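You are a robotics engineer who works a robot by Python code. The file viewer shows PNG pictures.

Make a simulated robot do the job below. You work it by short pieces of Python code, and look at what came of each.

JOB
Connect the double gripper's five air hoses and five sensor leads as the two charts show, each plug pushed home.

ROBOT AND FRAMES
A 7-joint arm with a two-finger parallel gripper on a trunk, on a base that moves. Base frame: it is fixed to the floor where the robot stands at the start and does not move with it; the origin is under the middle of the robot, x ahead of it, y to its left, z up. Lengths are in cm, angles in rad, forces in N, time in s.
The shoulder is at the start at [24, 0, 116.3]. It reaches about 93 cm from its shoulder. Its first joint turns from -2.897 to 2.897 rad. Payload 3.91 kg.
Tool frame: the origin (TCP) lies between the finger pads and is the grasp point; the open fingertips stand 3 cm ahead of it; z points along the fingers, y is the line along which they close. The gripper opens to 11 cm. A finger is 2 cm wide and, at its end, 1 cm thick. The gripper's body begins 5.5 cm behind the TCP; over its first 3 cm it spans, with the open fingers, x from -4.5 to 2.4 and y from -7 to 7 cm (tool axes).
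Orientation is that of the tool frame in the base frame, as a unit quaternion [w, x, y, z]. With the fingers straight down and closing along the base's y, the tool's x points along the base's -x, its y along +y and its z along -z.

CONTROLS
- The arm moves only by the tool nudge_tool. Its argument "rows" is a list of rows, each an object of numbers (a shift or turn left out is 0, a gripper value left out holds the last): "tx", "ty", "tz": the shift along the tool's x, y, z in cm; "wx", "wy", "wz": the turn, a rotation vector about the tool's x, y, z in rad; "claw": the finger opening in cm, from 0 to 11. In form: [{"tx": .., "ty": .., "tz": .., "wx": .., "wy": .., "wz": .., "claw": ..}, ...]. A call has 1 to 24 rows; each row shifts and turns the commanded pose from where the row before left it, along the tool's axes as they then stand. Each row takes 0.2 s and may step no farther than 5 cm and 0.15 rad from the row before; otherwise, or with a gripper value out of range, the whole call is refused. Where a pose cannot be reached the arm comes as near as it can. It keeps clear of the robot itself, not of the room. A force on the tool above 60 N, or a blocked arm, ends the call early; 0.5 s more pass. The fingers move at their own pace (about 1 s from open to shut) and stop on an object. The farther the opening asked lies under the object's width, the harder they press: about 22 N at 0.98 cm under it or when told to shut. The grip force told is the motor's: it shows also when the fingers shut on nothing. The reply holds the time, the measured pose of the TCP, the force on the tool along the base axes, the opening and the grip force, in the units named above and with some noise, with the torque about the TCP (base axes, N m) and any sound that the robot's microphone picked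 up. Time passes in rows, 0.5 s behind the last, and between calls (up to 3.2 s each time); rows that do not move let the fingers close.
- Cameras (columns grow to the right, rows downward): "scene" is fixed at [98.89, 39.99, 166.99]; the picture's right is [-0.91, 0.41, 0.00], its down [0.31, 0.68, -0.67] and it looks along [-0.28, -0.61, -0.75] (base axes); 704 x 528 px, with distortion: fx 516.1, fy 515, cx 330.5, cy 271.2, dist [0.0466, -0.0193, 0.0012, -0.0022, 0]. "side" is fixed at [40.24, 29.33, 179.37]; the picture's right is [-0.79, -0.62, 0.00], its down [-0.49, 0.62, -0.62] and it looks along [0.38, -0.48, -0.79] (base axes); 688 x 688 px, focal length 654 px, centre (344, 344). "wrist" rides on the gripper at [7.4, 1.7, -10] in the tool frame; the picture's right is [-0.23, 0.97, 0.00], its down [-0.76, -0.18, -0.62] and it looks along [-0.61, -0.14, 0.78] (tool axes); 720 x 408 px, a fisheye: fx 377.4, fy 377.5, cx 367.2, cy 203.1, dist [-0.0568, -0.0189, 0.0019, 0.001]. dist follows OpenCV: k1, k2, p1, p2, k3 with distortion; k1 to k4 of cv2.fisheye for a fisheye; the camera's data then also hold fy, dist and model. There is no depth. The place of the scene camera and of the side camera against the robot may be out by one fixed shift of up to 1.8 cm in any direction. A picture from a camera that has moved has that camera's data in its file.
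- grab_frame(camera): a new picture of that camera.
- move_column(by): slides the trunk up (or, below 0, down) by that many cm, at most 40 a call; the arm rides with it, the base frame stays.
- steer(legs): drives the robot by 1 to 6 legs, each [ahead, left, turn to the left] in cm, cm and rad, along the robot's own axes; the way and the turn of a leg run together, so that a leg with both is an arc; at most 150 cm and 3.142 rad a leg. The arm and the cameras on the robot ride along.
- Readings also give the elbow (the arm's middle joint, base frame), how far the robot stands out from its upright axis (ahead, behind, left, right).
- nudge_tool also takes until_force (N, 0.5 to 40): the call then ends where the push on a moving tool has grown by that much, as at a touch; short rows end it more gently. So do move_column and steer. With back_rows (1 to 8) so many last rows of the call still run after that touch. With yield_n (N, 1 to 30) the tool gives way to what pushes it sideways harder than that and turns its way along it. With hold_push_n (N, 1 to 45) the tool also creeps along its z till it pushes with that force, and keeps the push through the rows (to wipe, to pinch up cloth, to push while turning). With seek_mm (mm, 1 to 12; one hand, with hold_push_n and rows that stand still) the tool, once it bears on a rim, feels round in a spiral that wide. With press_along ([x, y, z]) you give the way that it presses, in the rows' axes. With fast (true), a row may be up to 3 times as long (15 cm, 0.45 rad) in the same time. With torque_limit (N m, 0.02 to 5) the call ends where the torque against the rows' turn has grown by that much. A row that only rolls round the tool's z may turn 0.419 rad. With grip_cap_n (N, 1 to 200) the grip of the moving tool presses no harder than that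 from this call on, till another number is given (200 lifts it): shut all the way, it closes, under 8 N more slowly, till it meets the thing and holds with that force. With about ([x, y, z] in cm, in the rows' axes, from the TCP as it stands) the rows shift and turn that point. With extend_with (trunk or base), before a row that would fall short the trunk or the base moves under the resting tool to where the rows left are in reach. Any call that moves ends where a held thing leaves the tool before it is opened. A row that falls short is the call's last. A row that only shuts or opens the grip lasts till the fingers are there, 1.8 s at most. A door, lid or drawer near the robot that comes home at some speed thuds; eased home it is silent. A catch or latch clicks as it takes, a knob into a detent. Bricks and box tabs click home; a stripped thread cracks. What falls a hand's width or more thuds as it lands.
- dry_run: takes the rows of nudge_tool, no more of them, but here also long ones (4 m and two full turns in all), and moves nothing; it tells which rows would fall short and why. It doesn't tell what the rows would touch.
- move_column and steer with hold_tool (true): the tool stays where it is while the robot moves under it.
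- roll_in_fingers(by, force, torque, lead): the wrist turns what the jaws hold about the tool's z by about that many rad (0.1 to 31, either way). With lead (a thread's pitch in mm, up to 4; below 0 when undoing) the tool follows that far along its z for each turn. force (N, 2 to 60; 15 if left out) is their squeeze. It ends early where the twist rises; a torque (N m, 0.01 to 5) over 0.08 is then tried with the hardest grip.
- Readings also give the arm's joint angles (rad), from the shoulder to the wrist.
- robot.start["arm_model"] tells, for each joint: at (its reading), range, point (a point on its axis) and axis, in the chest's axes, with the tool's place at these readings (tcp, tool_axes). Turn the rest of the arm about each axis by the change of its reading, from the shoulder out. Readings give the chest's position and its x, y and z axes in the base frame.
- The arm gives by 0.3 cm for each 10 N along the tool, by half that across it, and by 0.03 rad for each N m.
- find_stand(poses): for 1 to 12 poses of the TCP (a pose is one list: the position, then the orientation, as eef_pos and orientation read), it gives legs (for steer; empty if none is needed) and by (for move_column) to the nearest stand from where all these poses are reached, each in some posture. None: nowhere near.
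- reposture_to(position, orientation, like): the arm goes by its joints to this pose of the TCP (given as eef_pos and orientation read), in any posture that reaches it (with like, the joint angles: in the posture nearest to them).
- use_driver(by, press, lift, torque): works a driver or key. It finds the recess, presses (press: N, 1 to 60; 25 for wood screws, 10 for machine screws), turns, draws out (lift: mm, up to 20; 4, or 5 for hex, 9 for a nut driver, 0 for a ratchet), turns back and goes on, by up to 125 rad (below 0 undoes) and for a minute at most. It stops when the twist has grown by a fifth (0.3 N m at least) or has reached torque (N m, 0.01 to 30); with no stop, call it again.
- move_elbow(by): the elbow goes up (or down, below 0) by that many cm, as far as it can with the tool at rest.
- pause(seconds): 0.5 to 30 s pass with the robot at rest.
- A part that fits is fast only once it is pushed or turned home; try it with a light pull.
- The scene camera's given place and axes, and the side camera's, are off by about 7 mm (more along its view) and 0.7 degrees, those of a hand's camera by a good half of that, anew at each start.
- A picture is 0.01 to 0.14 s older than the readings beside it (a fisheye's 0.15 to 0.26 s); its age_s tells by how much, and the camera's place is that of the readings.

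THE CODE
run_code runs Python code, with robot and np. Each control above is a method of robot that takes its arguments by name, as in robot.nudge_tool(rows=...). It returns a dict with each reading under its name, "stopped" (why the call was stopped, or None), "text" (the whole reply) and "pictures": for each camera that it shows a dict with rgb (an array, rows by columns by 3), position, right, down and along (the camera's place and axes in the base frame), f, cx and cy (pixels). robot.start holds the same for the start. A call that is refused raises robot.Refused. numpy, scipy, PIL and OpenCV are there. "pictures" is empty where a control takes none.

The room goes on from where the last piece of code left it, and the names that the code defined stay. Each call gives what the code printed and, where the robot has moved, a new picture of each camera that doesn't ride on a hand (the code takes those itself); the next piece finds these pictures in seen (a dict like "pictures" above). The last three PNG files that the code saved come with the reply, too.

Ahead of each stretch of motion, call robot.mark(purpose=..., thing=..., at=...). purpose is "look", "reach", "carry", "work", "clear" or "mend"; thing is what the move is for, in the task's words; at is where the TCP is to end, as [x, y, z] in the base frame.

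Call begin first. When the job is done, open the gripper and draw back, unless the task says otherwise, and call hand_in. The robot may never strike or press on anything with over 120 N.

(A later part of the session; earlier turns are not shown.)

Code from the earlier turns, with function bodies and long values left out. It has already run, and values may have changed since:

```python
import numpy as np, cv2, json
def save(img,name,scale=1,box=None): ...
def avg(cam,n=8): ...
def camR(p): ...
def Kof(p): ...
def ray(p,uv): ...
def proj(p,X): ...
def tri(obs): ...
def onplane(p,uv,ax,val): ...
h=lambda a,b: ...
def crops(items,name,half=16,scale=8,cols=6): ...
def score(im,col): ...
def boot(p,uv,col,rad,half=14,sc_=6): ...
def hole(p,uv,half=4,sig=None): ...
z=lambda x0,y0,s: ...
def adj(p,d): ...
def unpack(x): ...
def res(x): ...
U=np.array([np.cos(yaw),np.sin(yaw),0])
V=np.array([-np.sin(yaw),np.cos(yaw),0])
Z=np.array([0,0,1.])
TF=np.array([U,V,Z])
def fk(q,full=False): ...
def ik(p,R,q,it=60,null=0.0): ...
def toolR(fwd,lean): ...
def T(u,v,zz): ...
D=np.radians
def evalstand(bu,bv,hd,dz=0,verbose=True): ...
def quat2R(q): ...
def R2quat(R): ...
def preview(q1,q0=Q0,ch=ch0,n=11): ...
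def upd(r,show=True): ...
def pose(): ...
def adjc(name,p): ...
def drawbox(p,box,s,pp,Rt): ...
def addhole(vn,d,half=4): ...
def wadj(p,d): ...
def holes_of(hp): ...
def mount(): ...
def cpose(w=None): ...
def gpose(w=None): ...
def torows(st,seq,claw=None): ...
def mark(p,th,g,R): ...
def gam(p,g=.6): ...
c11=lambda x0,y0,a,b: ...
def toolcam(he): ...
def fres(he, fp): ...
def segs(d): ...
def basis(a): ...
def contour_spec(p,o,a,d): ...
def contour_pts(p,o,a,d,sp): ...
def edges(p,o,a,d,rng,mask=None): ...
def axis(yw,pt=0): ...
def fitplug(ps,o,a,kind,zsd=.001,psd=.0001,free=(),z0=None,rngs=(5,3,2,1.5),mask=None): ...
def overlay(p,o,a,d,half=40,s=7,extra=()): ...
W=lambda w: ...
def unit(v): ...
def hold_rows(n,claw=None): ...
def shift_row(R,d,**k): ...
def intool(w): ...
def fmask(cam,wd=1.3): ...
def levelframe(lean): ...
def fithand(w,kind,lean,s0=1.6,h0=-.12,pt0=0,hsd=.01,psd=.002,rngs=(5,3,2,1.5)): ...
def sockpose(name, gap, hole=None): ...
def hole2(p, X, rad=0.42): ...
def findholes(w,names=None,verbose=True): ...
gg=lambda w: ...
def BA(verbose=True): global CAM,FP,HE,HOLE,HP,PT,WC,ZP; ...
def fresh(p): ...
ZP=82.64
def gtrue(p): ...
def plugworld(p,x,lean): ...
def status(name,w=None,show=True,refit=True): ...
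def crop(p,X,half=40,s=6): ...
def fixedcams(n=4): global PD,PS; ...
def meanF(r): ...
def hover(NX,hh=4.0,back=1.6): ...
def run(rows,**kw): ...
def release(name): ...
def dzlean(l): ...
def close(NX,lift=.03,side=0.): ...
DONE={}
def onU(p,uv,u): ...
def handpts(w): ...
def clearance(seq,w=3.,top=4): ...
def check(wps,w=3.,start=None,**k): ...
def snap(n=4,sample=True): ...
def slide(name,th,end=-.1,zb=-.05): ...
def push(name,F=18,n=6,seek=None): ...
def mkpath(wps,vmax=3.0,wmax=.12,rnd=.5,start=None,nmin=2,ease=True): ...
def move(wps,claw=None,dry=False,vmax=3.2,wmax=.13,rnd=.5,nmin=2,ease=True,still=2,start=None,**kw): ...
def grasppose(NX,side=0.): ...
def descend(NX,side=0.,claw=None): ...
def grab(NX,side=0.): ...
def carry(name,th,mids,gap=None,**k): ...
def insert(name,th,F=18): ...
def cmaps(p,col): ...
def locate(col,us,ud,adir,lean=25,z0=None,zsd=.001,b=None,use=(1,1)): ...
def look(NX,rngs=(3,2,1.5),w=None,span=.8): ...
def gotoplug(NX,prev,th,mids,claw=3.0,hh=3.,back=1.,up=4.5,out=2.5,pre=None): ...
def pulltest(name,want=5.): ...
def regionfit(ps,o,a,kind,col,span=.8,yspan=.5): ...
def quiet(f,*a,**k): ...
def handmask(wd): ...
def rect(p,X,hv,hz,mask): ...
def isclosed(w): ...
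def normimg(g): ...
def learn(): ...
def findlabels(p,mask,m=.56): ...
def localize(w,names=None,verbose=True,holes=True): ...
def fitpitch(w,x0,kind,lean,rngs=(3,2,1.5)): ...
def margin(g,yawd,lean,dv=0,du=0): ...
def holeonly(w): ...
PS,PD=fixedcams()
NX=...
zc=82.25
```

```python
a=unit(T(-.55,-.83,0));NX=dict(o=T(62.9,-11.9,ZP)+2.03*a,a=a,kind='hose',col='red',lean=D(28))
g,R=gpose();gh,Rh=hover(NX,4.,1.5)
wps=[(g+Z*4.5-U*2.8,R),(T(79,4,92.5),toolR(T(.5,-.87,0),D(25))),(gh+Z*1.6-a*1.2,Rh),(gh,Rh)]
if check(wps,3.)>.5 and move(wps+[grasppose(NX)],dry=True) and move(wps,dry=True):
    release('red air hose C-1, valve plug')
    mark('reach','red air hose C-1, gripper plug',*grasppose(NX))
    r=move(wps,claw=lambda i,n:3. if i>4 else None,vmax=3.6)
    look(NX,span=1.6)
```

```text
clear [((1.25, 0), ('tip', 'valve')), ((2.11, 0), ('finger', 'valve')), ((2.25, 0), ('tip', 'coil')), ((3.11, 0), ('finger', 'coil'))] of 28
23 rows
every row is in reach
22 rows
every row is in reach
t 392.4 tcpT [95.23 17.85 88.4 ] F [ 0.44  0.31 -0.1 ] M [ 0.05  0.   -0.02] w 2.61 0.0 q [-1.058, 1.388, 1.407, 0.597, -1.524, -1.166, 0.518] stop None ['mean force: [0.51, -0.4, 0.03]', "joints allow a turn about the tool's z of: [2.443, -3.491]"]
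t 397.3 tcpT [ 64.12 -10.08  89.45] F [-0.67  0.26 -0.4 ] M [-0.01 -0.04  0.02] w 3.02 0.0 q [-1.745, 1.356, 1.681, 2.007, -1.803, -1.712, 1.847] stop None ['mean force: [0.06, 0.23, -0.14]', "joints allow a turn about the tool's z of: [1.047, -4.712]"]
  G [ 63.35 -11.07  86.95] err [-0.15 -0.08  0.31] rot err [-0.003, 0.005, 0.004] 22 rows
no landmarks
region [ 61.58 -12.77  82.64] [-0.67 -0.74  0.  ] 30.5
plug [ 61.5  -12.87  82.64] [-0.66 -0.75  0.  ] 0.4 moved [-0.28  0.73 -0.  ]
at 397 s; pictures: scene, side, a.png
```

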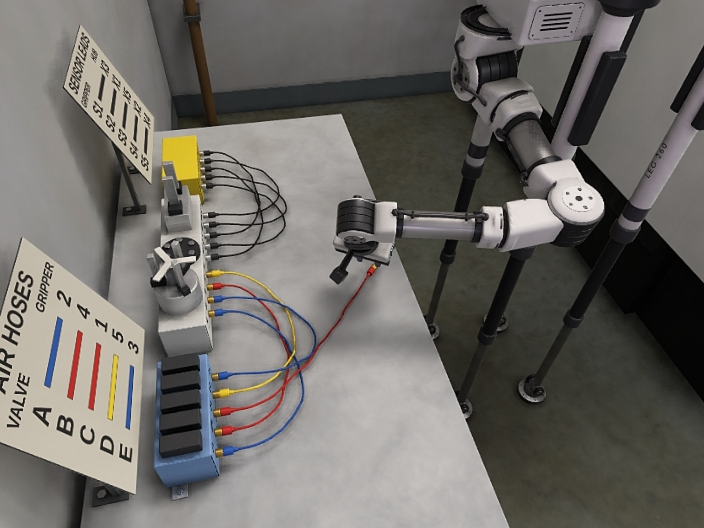

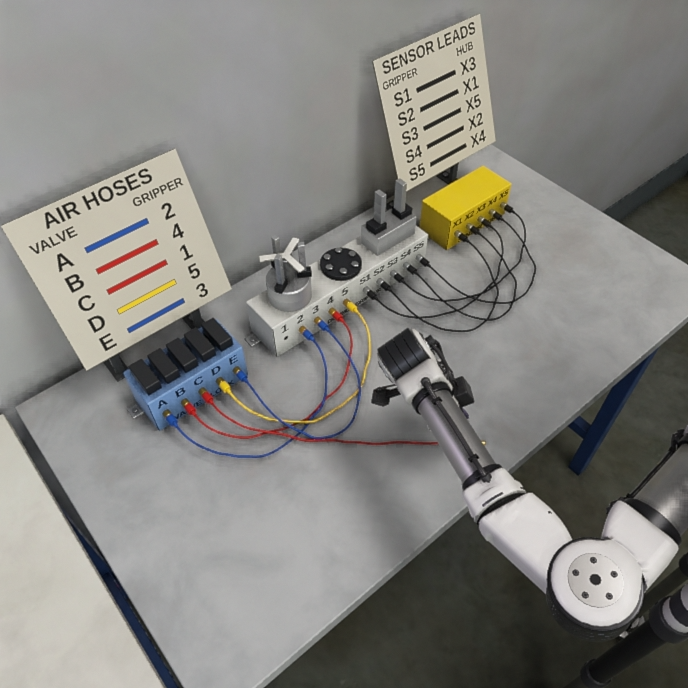

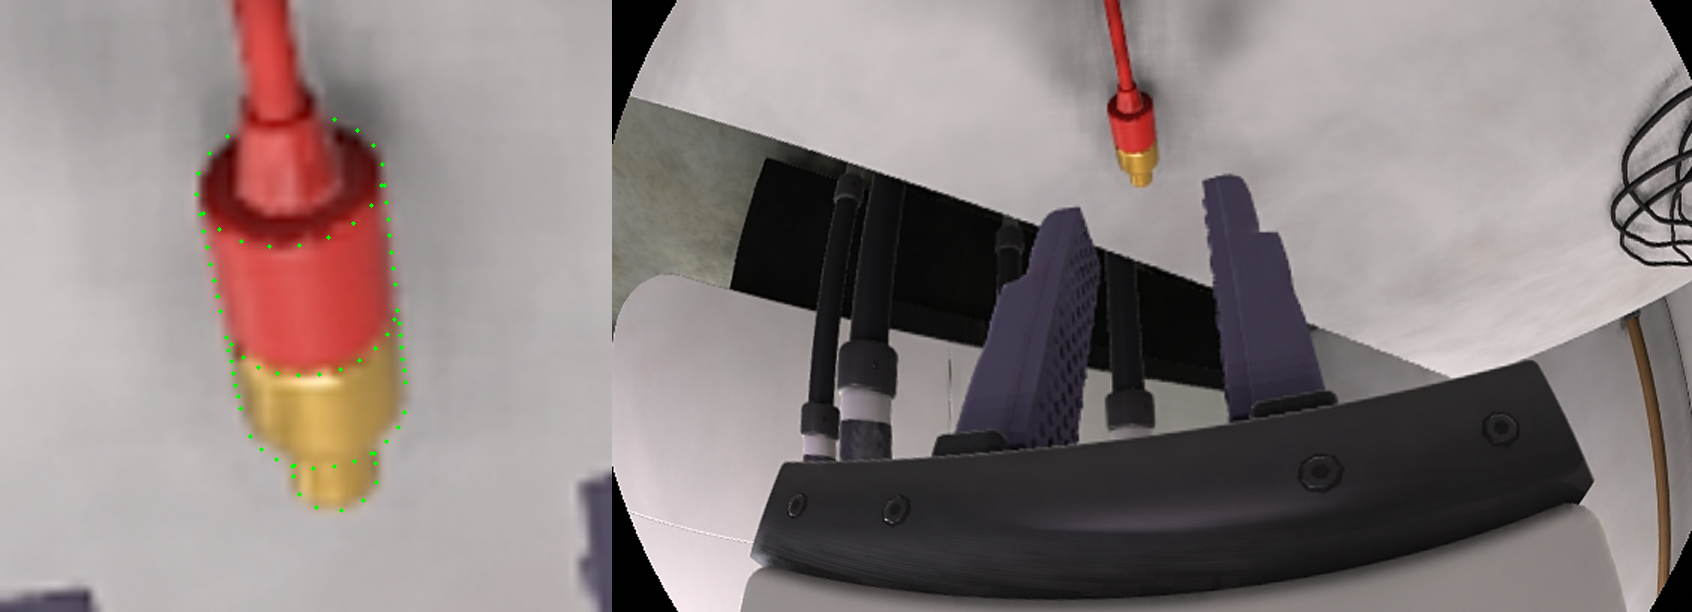

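```python
fixedcams()
def bm(p):
    im=p['rgb'].astype(int);m=(im[...,2]-im[...,0]>35)&(im[...,2]-im[...,1]>18);return m
mS,mD=bm(PS),bm(PD)
import scipy.ndimage as ndi
dS,dD=ndi.distance_transform_edt(~mS),ndi.distance_transform_edt(~mD)
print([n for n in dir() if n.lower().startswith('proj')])
uu,vv,zz=np.meshgrid(np.arange(72,95,.25),np.arange(-9,9,.25),np.arange(82,93,.25),indexing='ij')
P=np.c_[uu.ravel(),vv.ravel(),zz.ravel()];B=P@TF
def samp(d,p,B):
    q=np.array(proj(p,B));return ndi.map_coordinates(d,[q[:,1],q[:,0]],order=1,mode='nearest')
s=np.maximum(samp(dS,PS,B),samp(dD,PD,B));Q=P[s<.25]
for u in range(72,95,2):
    k=Q[(Q[:,0]>=u)&(Q[:,0]<u+2)]
    if len(k): print(u,[(v,k[(k[:,1]>=v)&(k[:,1]<v+3),2].max()) for v in range(-9,9,3) if ((k[:,1]>=v)&(k[:,1]<v+3)).any()])
```

```text
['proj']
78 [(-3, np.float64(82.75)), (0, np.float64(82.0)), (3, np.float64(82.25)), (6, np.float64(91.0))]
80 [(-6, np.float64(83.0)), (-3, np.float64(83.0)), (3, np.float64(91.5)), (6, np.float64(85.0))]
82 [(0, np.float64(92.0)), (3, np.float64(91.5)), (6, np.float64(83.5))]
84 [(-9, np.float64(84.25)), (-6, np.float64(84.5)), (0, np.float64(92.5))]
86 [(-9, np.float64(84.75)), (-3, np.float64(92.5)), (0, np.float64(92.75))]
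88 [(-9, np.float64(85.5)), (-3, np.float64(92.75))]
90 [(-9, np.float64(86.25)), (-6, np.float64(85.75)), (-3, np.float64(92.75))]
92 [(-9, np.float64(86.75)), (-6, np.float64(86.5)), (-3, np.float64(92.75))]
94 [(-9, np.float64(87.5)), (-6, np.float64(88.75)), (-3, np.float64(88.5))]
at 397 s; pictures: none, as the robot has not moved
```

```python
im=cv2.resize(PD['rgb'][280:480,220:420],None,fx=5,fy=5,interpolation=cv2.INTER_CUBIC)
ims=cv2.resize(PS['rgb'][240:440,180:380],None,fx=5,fy=5,interpolation=cv2.INTER_CUBIC)
for i,u in enumerate([(270,299.5),(295,311),(311,326),(315,341),(309,357),(290,368),(260,374)]):
    cv2.circle(ims,(int((u[0]-180+.5)*5),int((u[1]-240+.5)*5)),5,(0,255,0),1);cv2.putText(ims,str(i),(int((u[0]-180)*5)+8,int((u[1]-240)*5)),0,.7,(0,120,0),2)
    for z in np.arange(82.25,93,2):
        P=onplane(PS,u,2,z);q=np.array(proj(PD,P[None]))[0]
        cv2.circle(im,(int((q[0]-220+.5)*5),int((q[1]-280+.5)*5)),3,(0,255,0) if z>83 else (255,0,255),-1)
        if z<83: cv2.putText(im,str(i),(int((q[0]-220)*5)+8,int((q[1]-280)*5)),0,.7,(0,120,0),2);print(i,TF@P)
save(np.hstack([ims,im]),'a.png')
```

```text
Traceback (most recent call last):
  File "code108", line 8, in <module>
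    cv2.circle(im,(int((q[0]-220+.5)*5),int((q[1]-280+.5)*5)),3,(0,255,0) if z>83 else (255,0,255),-1)
                        ~^^^
IndexError: invalid index to scalar variable.
at 397 s; pictures: none, as the robot has not moved
```

```python
im=cv2.resize(PD['rgb'][280:480,220:420],None,fx=5,fy=5,interpolation=cv2.INTER_CUBIC)
ims=cv2.resize(PS['rgb'][240:440,180:380],None,fx=5,fy=5,interpolation=cv2.INTER_CUBIC)
for i,u in enumerate([(270,299.5),(295,311),(311,326),(315,341),(309,357),(290,368),(260,374)]):
    cv2.circle(ims,(int((u[0]-180+.5)*5),int((u[1]-240+.5)*5)),5,(0,255,0),1);cv2.putText(ims,str(i),(int((u[0]-180)*5)+8,int((u[1]-240)*5)),0,.7,(0,120,0),2)
    for z in np.arange(82.25,93,2):
        P=onplane(PS,u,2,z);q=np.ravel(proj(PD,P[None]))
        cv2.circle(im,(int((q[0]-220+.5)*5),int((q[1]-280+.5)*5)),3,(0,255,0) if z>83 else (255,0,255),-1)
        if z<83: cv2.putText(im,str(i),(int((q[0]-220)*5)+8,int((q[1]-280)*5)),0,.7,(0,120,0),2);print(i,TF@P)
save(np.hstack([ims,im]),'a.png')
```

```text
0 [85.62 -7.99 82.25]
1 [80.9  -3.94 82.25]
2 [78.3   0.49 82.25]
3 [78.15  4.24 82.25]
4 [79.95  7.68 82.25]
5 [83.9   9.39 82.25]
6 [89.6   9.59 82.25]
at 397 s; pictures: a.png
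```

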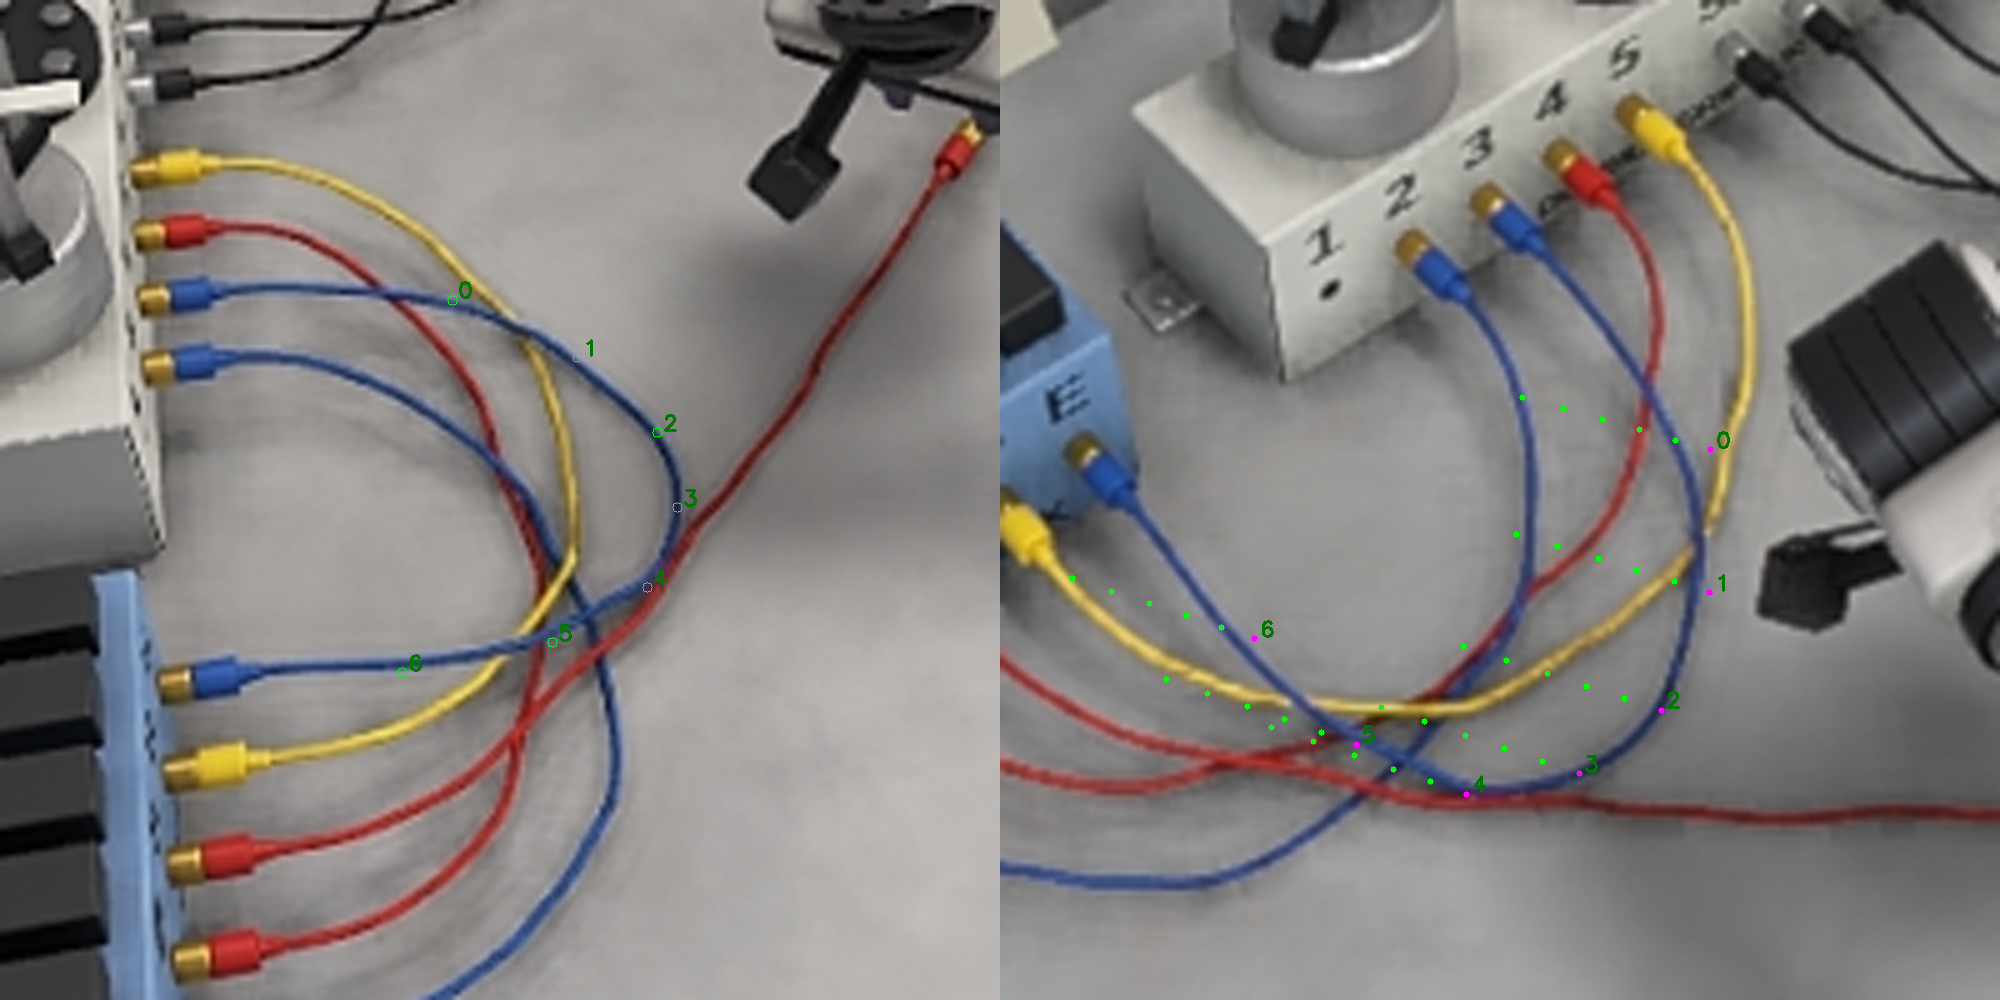

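```python
if grab(NX):
    g,R=gpose(); l=NX['lean']
    carry('1','red air hose C-1, gripper plug', lambda g1,R1:[(g+Z*4.5+U*1.8+V*1.2,R),(T(76,-6,89.5),toolR(T(.45,-.89,0),l)),(g1-U*6+Z*2.8-V*.5,R1),(g1-U*2.2+Z*1.4,R1)])
```

```text
t 400.7 tcpT [ 63.23 -10.7   85.13] F [-0.77  0.24  0.7 ] M [-0.02 -0.   -0.02] w 3.0 0.0 q [-1.728, 1.323, 1.773, 2.004, -1.705, -1.691, 1.974] stop stopped in row 14: the force on the tool changed by as much as was asked; the commanded pose now lies on the row's line, as far along as the tool got ["joints allow a turn about the tool's z of: [1.047, -5.411]", "stopped in row 14: the force on the tool changed by as much as was asked; the commanded pose now lies on the row's line, as far along as the tool got"]
  touch G [ 62.52 -11.71  82.59] aim [ 62.57 -11.65  82.66]
t 402.0 tcpT [ 63.23 -10.7   85.13] F [-0.03 -0.31  0.3 ] M [-0.02 -0.01 -0.01] w 1.28 21.8 q [-1.728, 1.323, 1.773, 2.004, -1.705, -1.691, 1.974] stop None ['mean force: [-0.01, 0.08, -0.17]', "joints allow a turn about the tool's z of: [1.047, -5.411]"]
in hand [ 1.65 -0.04 -0.06  0.   -0.  ] 0.25 G [ 62.52 -11.71  82.59]
clear [((2.68, 27), ('tip', 'grip')), ((3.67, 27), ('tip', 'cyl')), ((3.7, 27), ('tip', 'star')), ((3.76, 27), ('finger', 'grip'))] of 28
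23 rows
every row is in reach
t 407.0 tcpT [92.83 -0.59 88.39] F [-0.64 -0.35 -0.4 ] M [ 0.    0.03 -0.02] w 1.28 22.4 q [-1.351, 1.405, 1.656, 1.536, -1.309, -1.009, -0.218] stop None ["joints allow a turn about the tool's z of: [3.142, -3.142]"]
t 407.3 tcpT [92.84 -0.58 88.43] F [-1.09 -0.15 -0.5 ] M [-0.02 -0.03  0.04] w 1.28 22.0 q [-1.351, 1.407, 1.656, 1.534, -1.311, -1.009, -0.216] stop None ['mean force: [-0.09, 0.04, -0.49]', "joints allow a turn about the tool's z of: [3.142, -3.142]"]
  G [94.19 -0.57 85.83] err [-0.16 -0.39 -0.16] rot err [-0.002, 0.007, -0.011] 23 rows
loc [] ['C', 'D', 'E', '4', '5', 'S1', 'S2'] [0.23 0.02 0.05] [0.001, -0.0001, -0.0007] rms 0.41
1 collar rel [-1.9  -0.39 -0.12] axis [1.0, -0.012, -0.007] in hand [1.68, -0.03, -0.06, 0.0, 0.0] 0.31
at 407 s; pictures: scene, side, b.png, a.png
```

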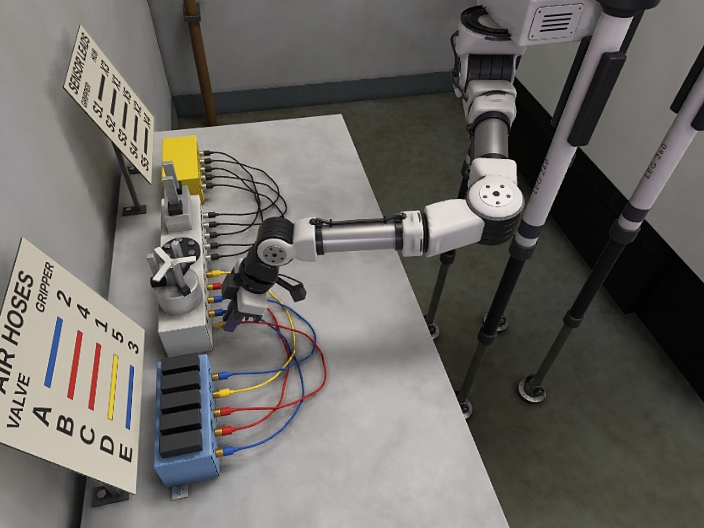

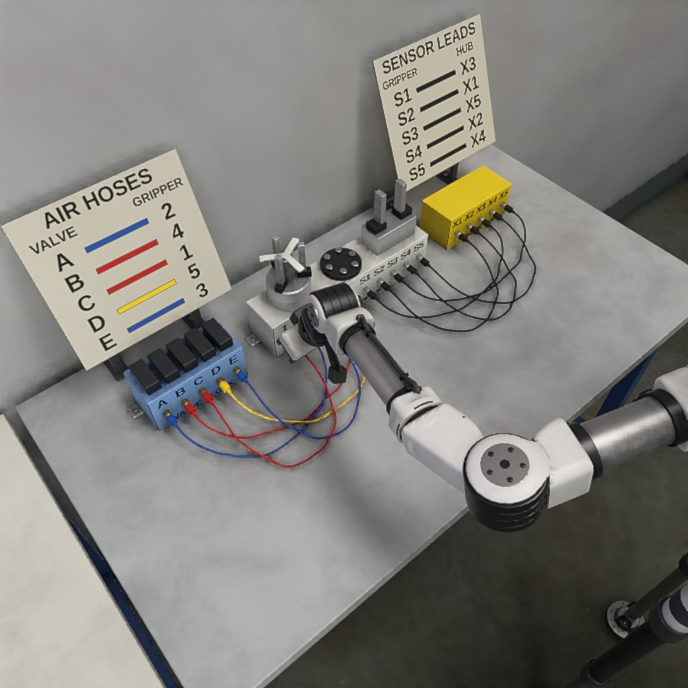

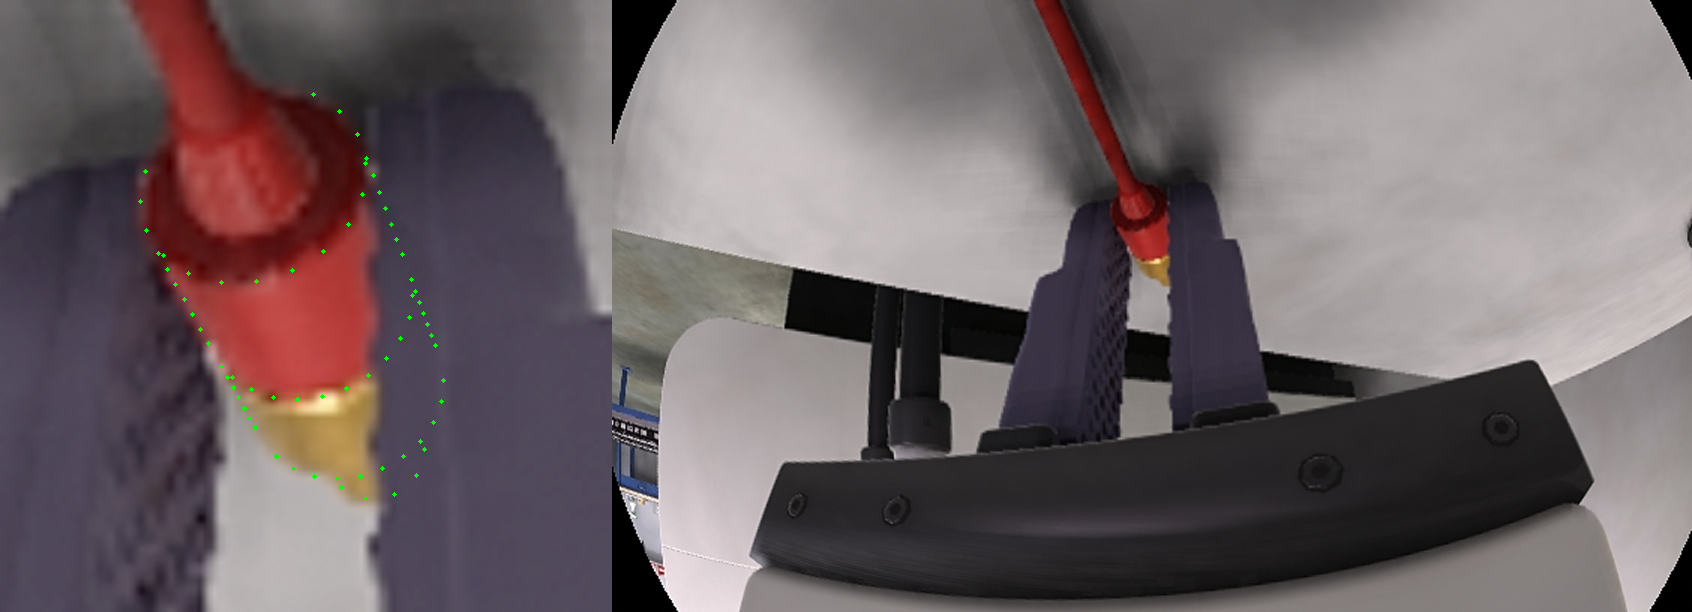

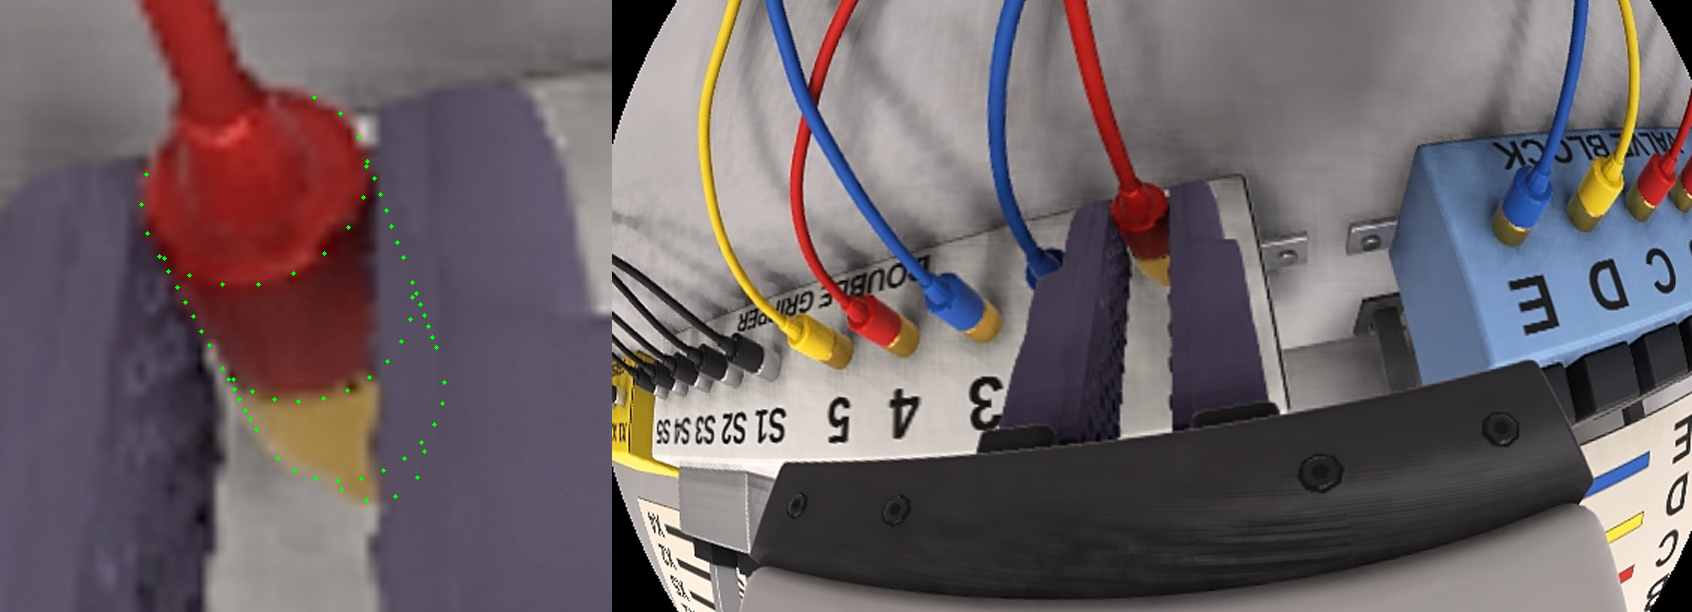

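```python
ok=insert('1','red air hose C-1, gripper plug',20);print(ok);print(DONE)
```

```text
t 409.6 tcpT [94.42 -0.09 88.4 ] F [-1.14 -0.87  0.6 ] M [-0.06  0.01 -0.04] w 1.28 22.2 q [-1.314, 1.396, 1.639, 1.477, -1.314, -1.005, -0.201] stop stopped in row 9: the force on the tool changed by as much as was asked; the commanded pose now lies on the row's line, as far along as the tool got ["joints allow a turn about the tool's z of: [3.142, -3.142]", "stopped in row 9: the force on the tool changed by as much as was asked; the commanded pose now lies on the row's line, as far along as the tool got"]
loc [] ['C', 'D', 'E', '3', '4', '5', 'S1', 'S2'] [ 0.23 -0.    0.01] [0.0007, -0.0001, -0.0012] rms 0.43
1 collar rel [-0.42  0.01 -0.05] axis [1.0, -0.002, 0.001] in hand [1.68, -0.07, -0.06, -0.01, 0.0] 0.3
t 411.0 tcpT [94.94 -0.15 88.47] F [-16.78  -3.8    2.7 ] M [-0.12  0.28 -0.12] w 1.28 21.9 q [-1.288, 1.396, 1.632, 1.443, -1.321, -1.019, -0.195] stop None ['mean force: [-10.84, -1.29, 1.98]', "joints allow a turn about the tool's z of: [3.142, -2.967]", 'heard: snap']
loc [] ['C', 'D', 'E', '3', '4', '5', 'S1', 'S2'] [ 0.14 -0.05 -0.03] [0.0004, -0.0, -0.0006] rms 0.48
1 collar rel [ 0.03  0.01 -0.04] axis [1.0, 0.001, -0.012] in hand [1.62, -0.06, -0.06, -0.01, 0.0] 0.3
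t 412.5 tcpT [94.89 -0.18 88.42] F [ 7.08 -1.37 -1.2 ] M [-0.08 -0.11 -0.06] w 1.28 22.9 q [-1.302, 1.393, 1.632, 1.464, -1.302, -1.007, -0.204] stop None ['mean force: [5.28, -3.09, -0.4]', "joints allow a turn about the tool's z of: [3.142, -3.142]"]
loc [] ['C', 'D', 'E', '3', '4', '5', 'S1', 'S2'] [0.16 0.03 0.02] [-0.0, -0.0001, -0.0008] rms 0.46
1 collar rel [ 0.09  0.   -0.05] axis [1.0, -0.0, 0.004] in hand [1.67, -0.05, -0.06, -0.0, 0.0] 0.3
PULL [ 5.83 -1.85 -0.4 ] moved [ 0.05 -0.01 -0.  ]
True
{'S3': (np.True_, -0.01, 6.2), 'X3': (np.True_, 0.08, 6.0), 'S1': (np.True_, 0.1, 6.4), 'B': (np.True_, 0.1, 8.0), '4': (np.True_, -0.03, 5.9), 'A': (np.True_, 0.05, 5.7), '2': (np.True_, 0.12, 6.5), 'D': (np.True_, 0.08, 7.3), '5': (np.True_, 0.04, 7.3), 'X4': (np.True_, 0.13, 4.9), 'S5': (np.True_, 0.12, 5.6), 'S2': (np.True_, 0.13, 4.2), 'X1': (np.True_, 0.1, 5.8), 'E': (np.True_, 0.13, 6.1), '3': (np.True_, 0.06, 7.1), 'S4': (np.True_, 0.16, 5.0), 'X2': (np.True_, 0.04, 4.7), 'C': (np.True_, 0.08, 7.1), '1': (np.True_, 0.09, 5.8)}
at 413 s; pictures: scene, side, a.png
```

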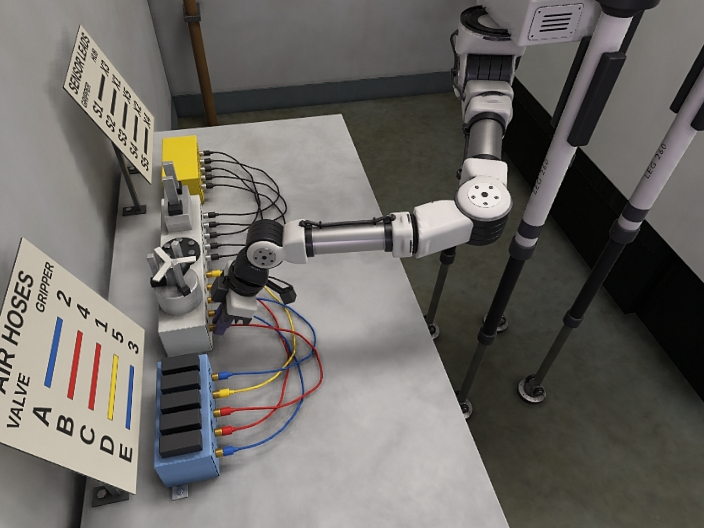

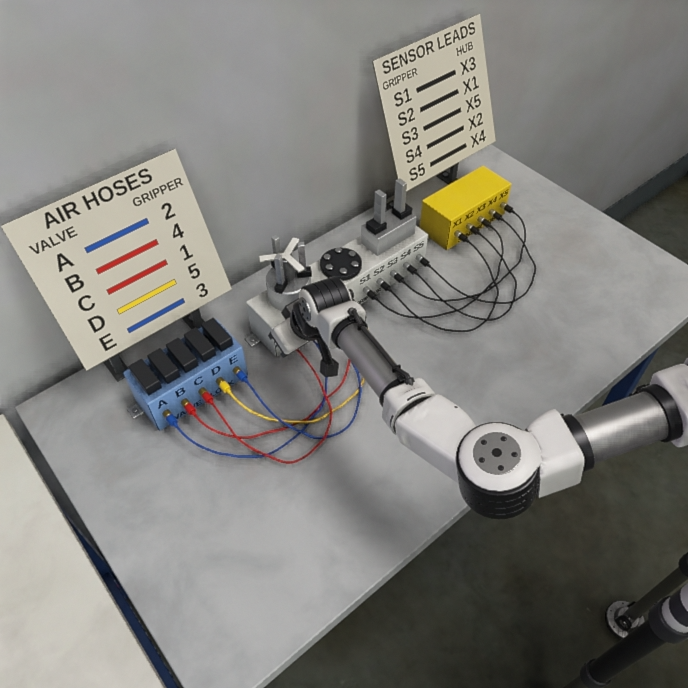

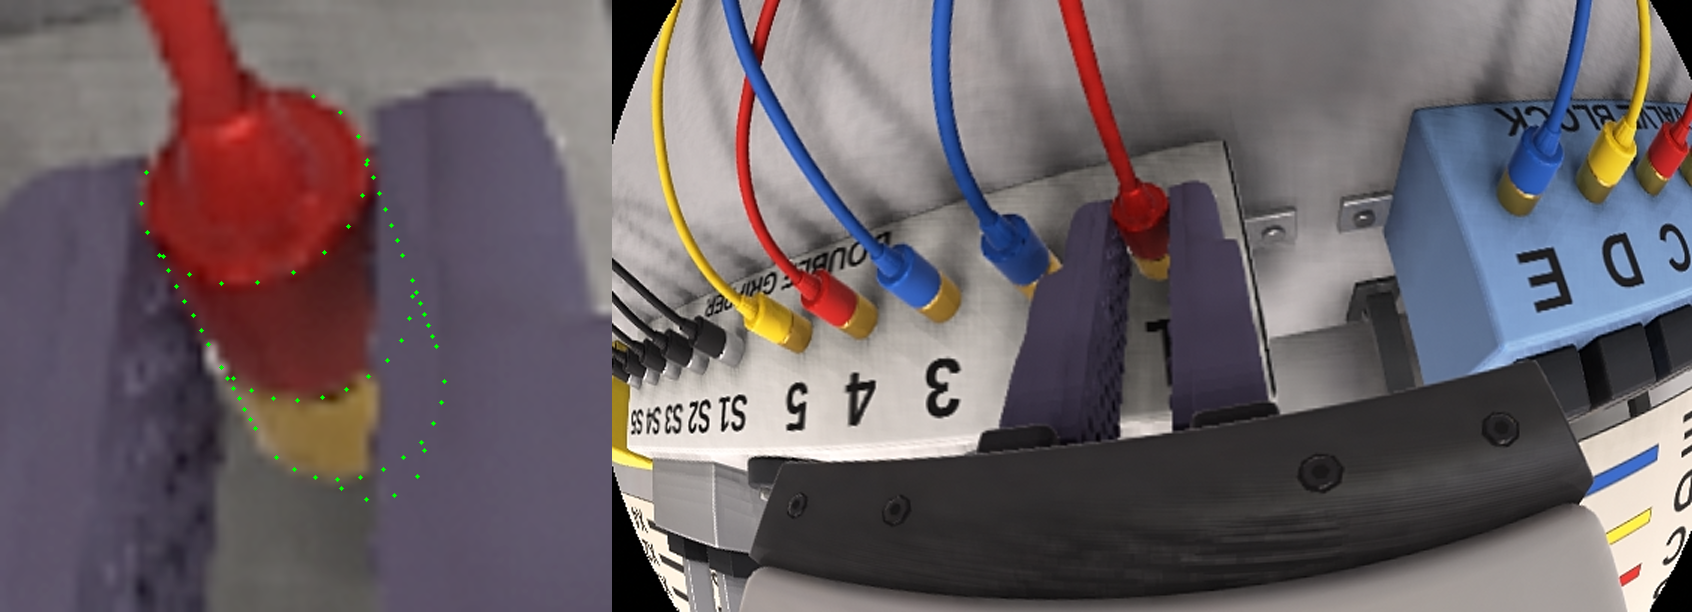

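```python
g,R=gpose();wps=[(g+Z*4.5-U*2.8,R),(T(80,-1,95),R),(T(70,-2,98),R)]
if check(wps,3.)>.5 and move(wps,dry=True):
    release('red air hose C-1, gripper plug')
    mark('clear','the connected double gripper',*wps[-1])
    r=move(wps,claw=lambda i,n:6. if i>4 else None,vmax=3.6)
fixedcams()
A=PS['rgb'];B=PD['rgb']
save(A,'a.png',5,(150,130,350,490));save(B,'b.png',4,(130,160,550,480))
w=snap();save(w['rgb'],'c.png',2)
```

```text
clear [((1.39, 0), ('tip', 'grip')), ((2.15, 0), ('tip', 'cyl')), ((2.17, 0), ('tip', 'star')), ((2.49, 0), ('finger', 'grip'))] of 13
13 rows
every row is in reach
t 413.8 tcpT [94.89 -0.17 88.42] F [-1.09 -0.15 -0.8 ] M [-0.    0.01  0.  ] w 2.59 0.3 q [-1.3, 1.391, 1.632, 1.463, -1.302, -1.009, -0.202] stop None ['mean force: [0.47, -0.46, -0.16]', "joints allow a turn about the tool's z of: [3.142, -3.142]"]
t 416.7 tcpT [ 68.36  -1.89 100.48] F [-0.49 -1.44  0.4 ] M [-0.01 -0.01 -0.01] w 6.02 0.1 q [-2.049, 1.499, 1.484, 2.283, -1.457, -1.206, -0.243] stop None ['mean force: [0.12, 0.04, -0.09]', "joints allow a turn about the tool's z of: [0.175, -2.793]"]
  G [69.69 -1.87 97.97] err [-0.31  0.13 -0.03] rot err [-0.003, 0.002, -0.002] 12 rows
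at 417 s; pictures: scene, side, a.png, b.png, c.png
```

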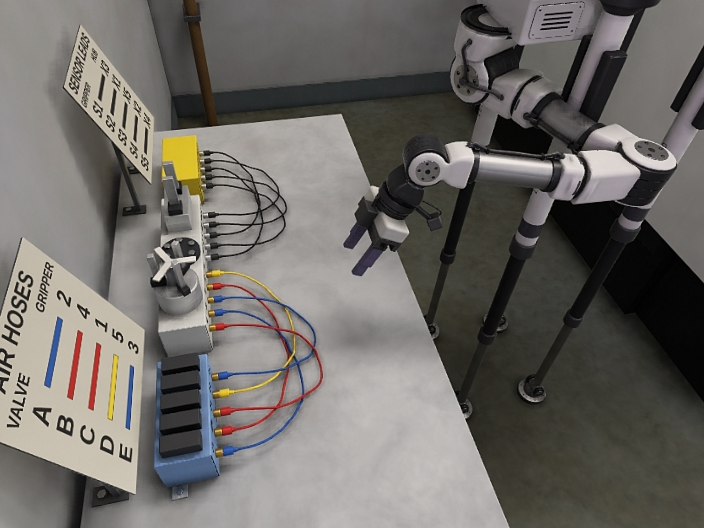

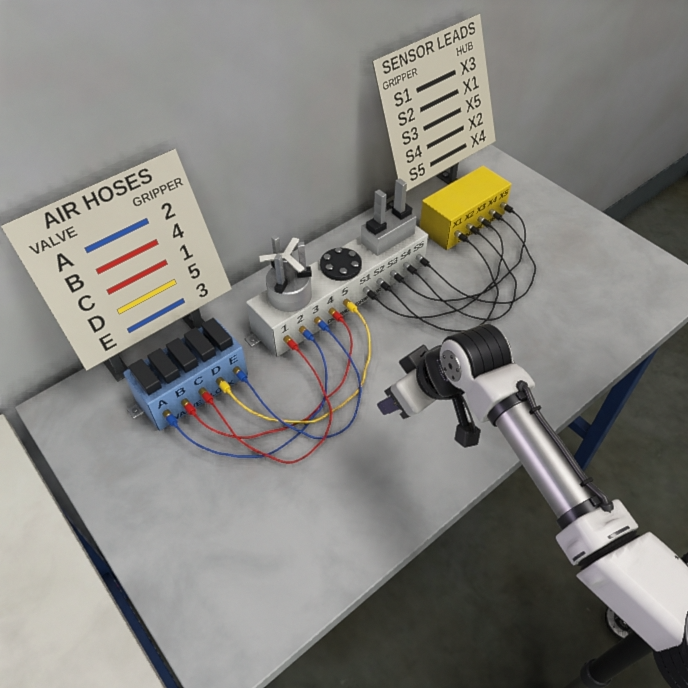

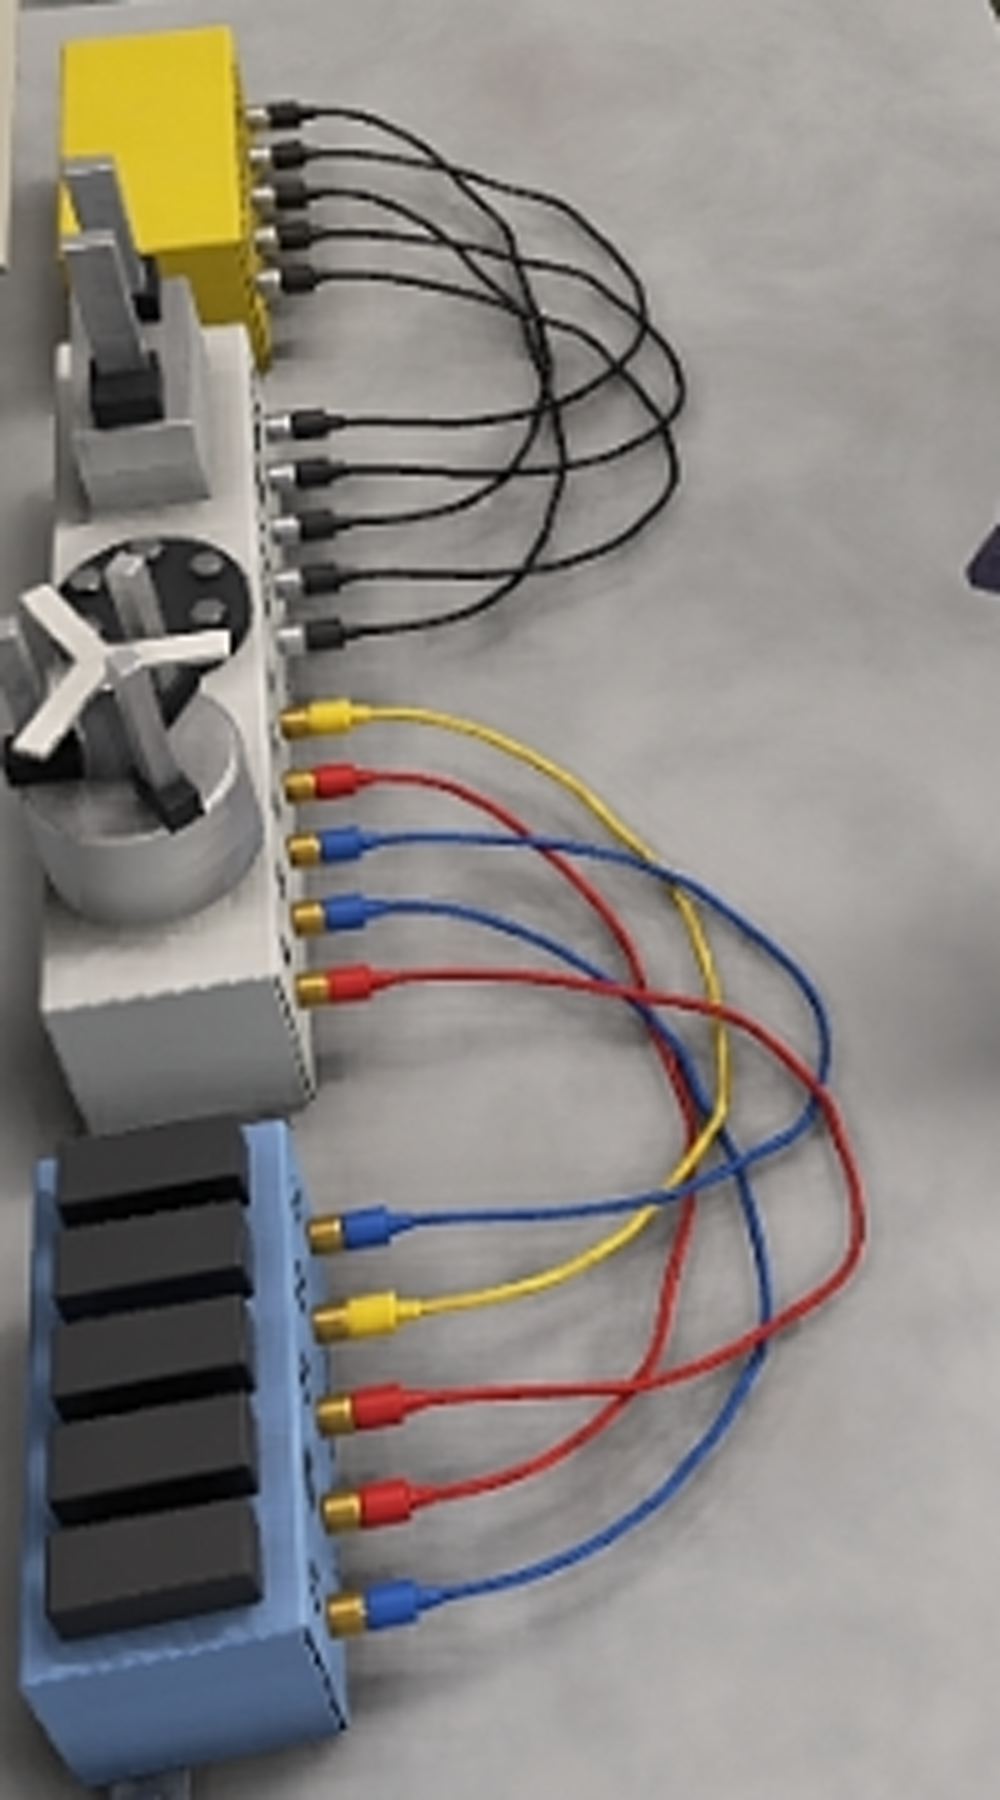

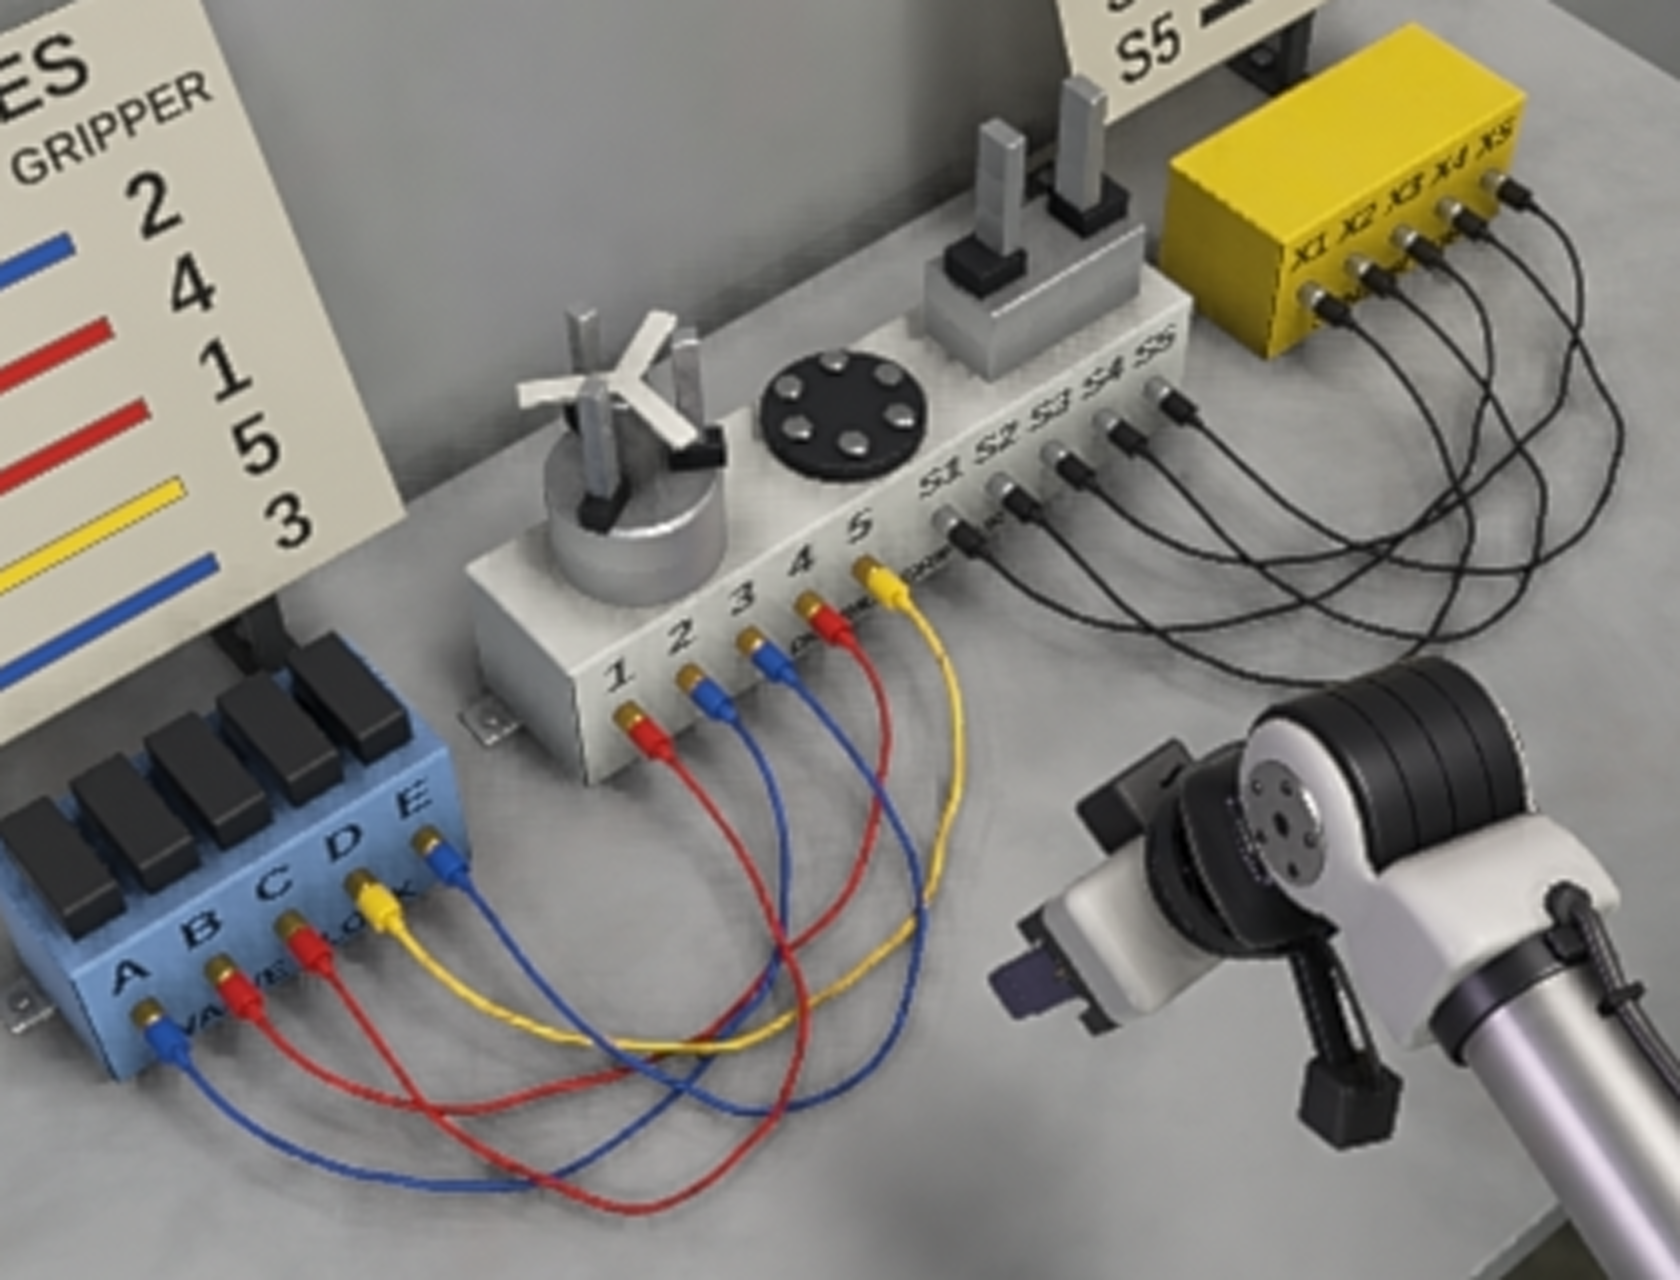

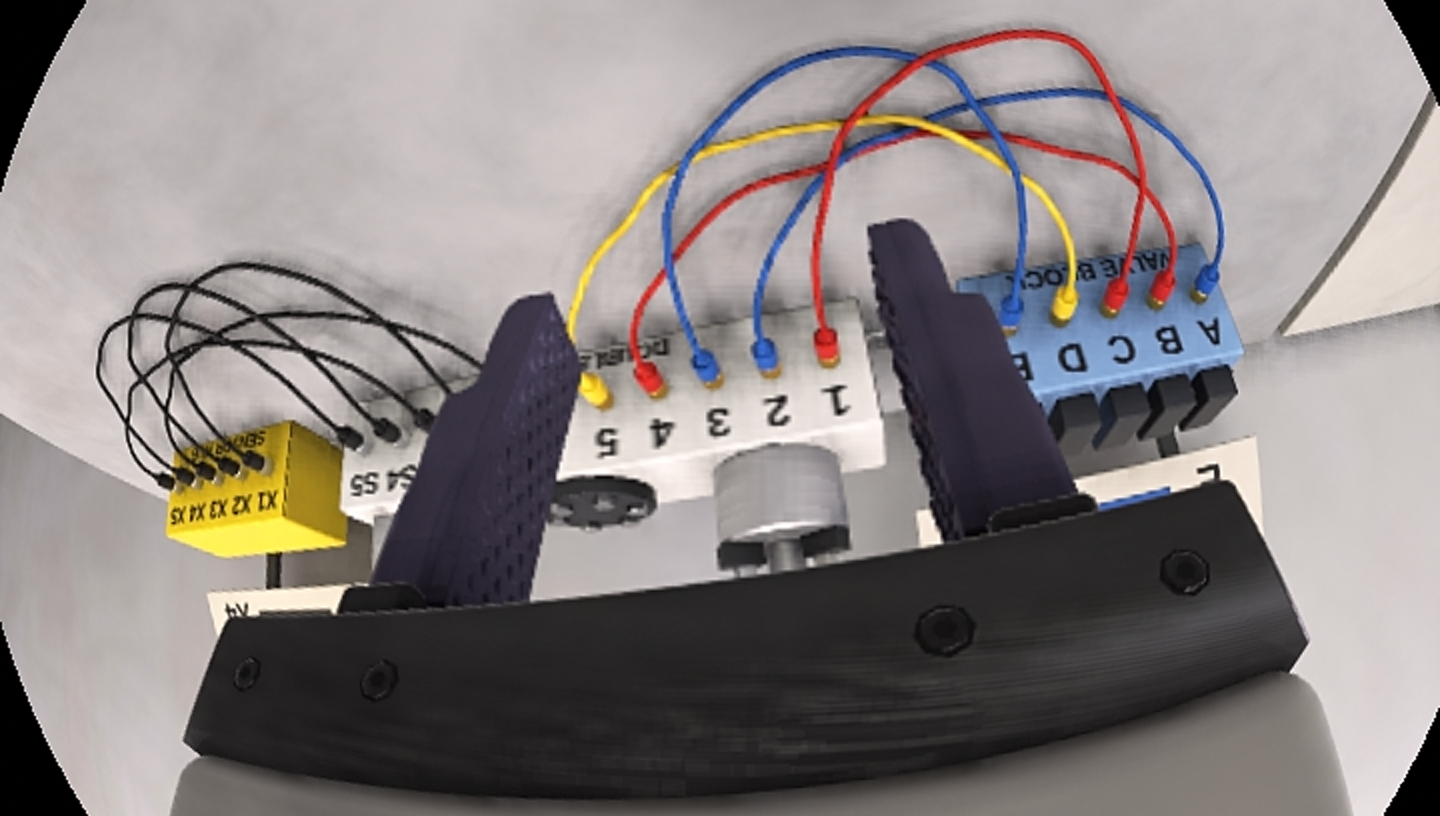

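Request:
hand_in()

```text
Handed in.
```

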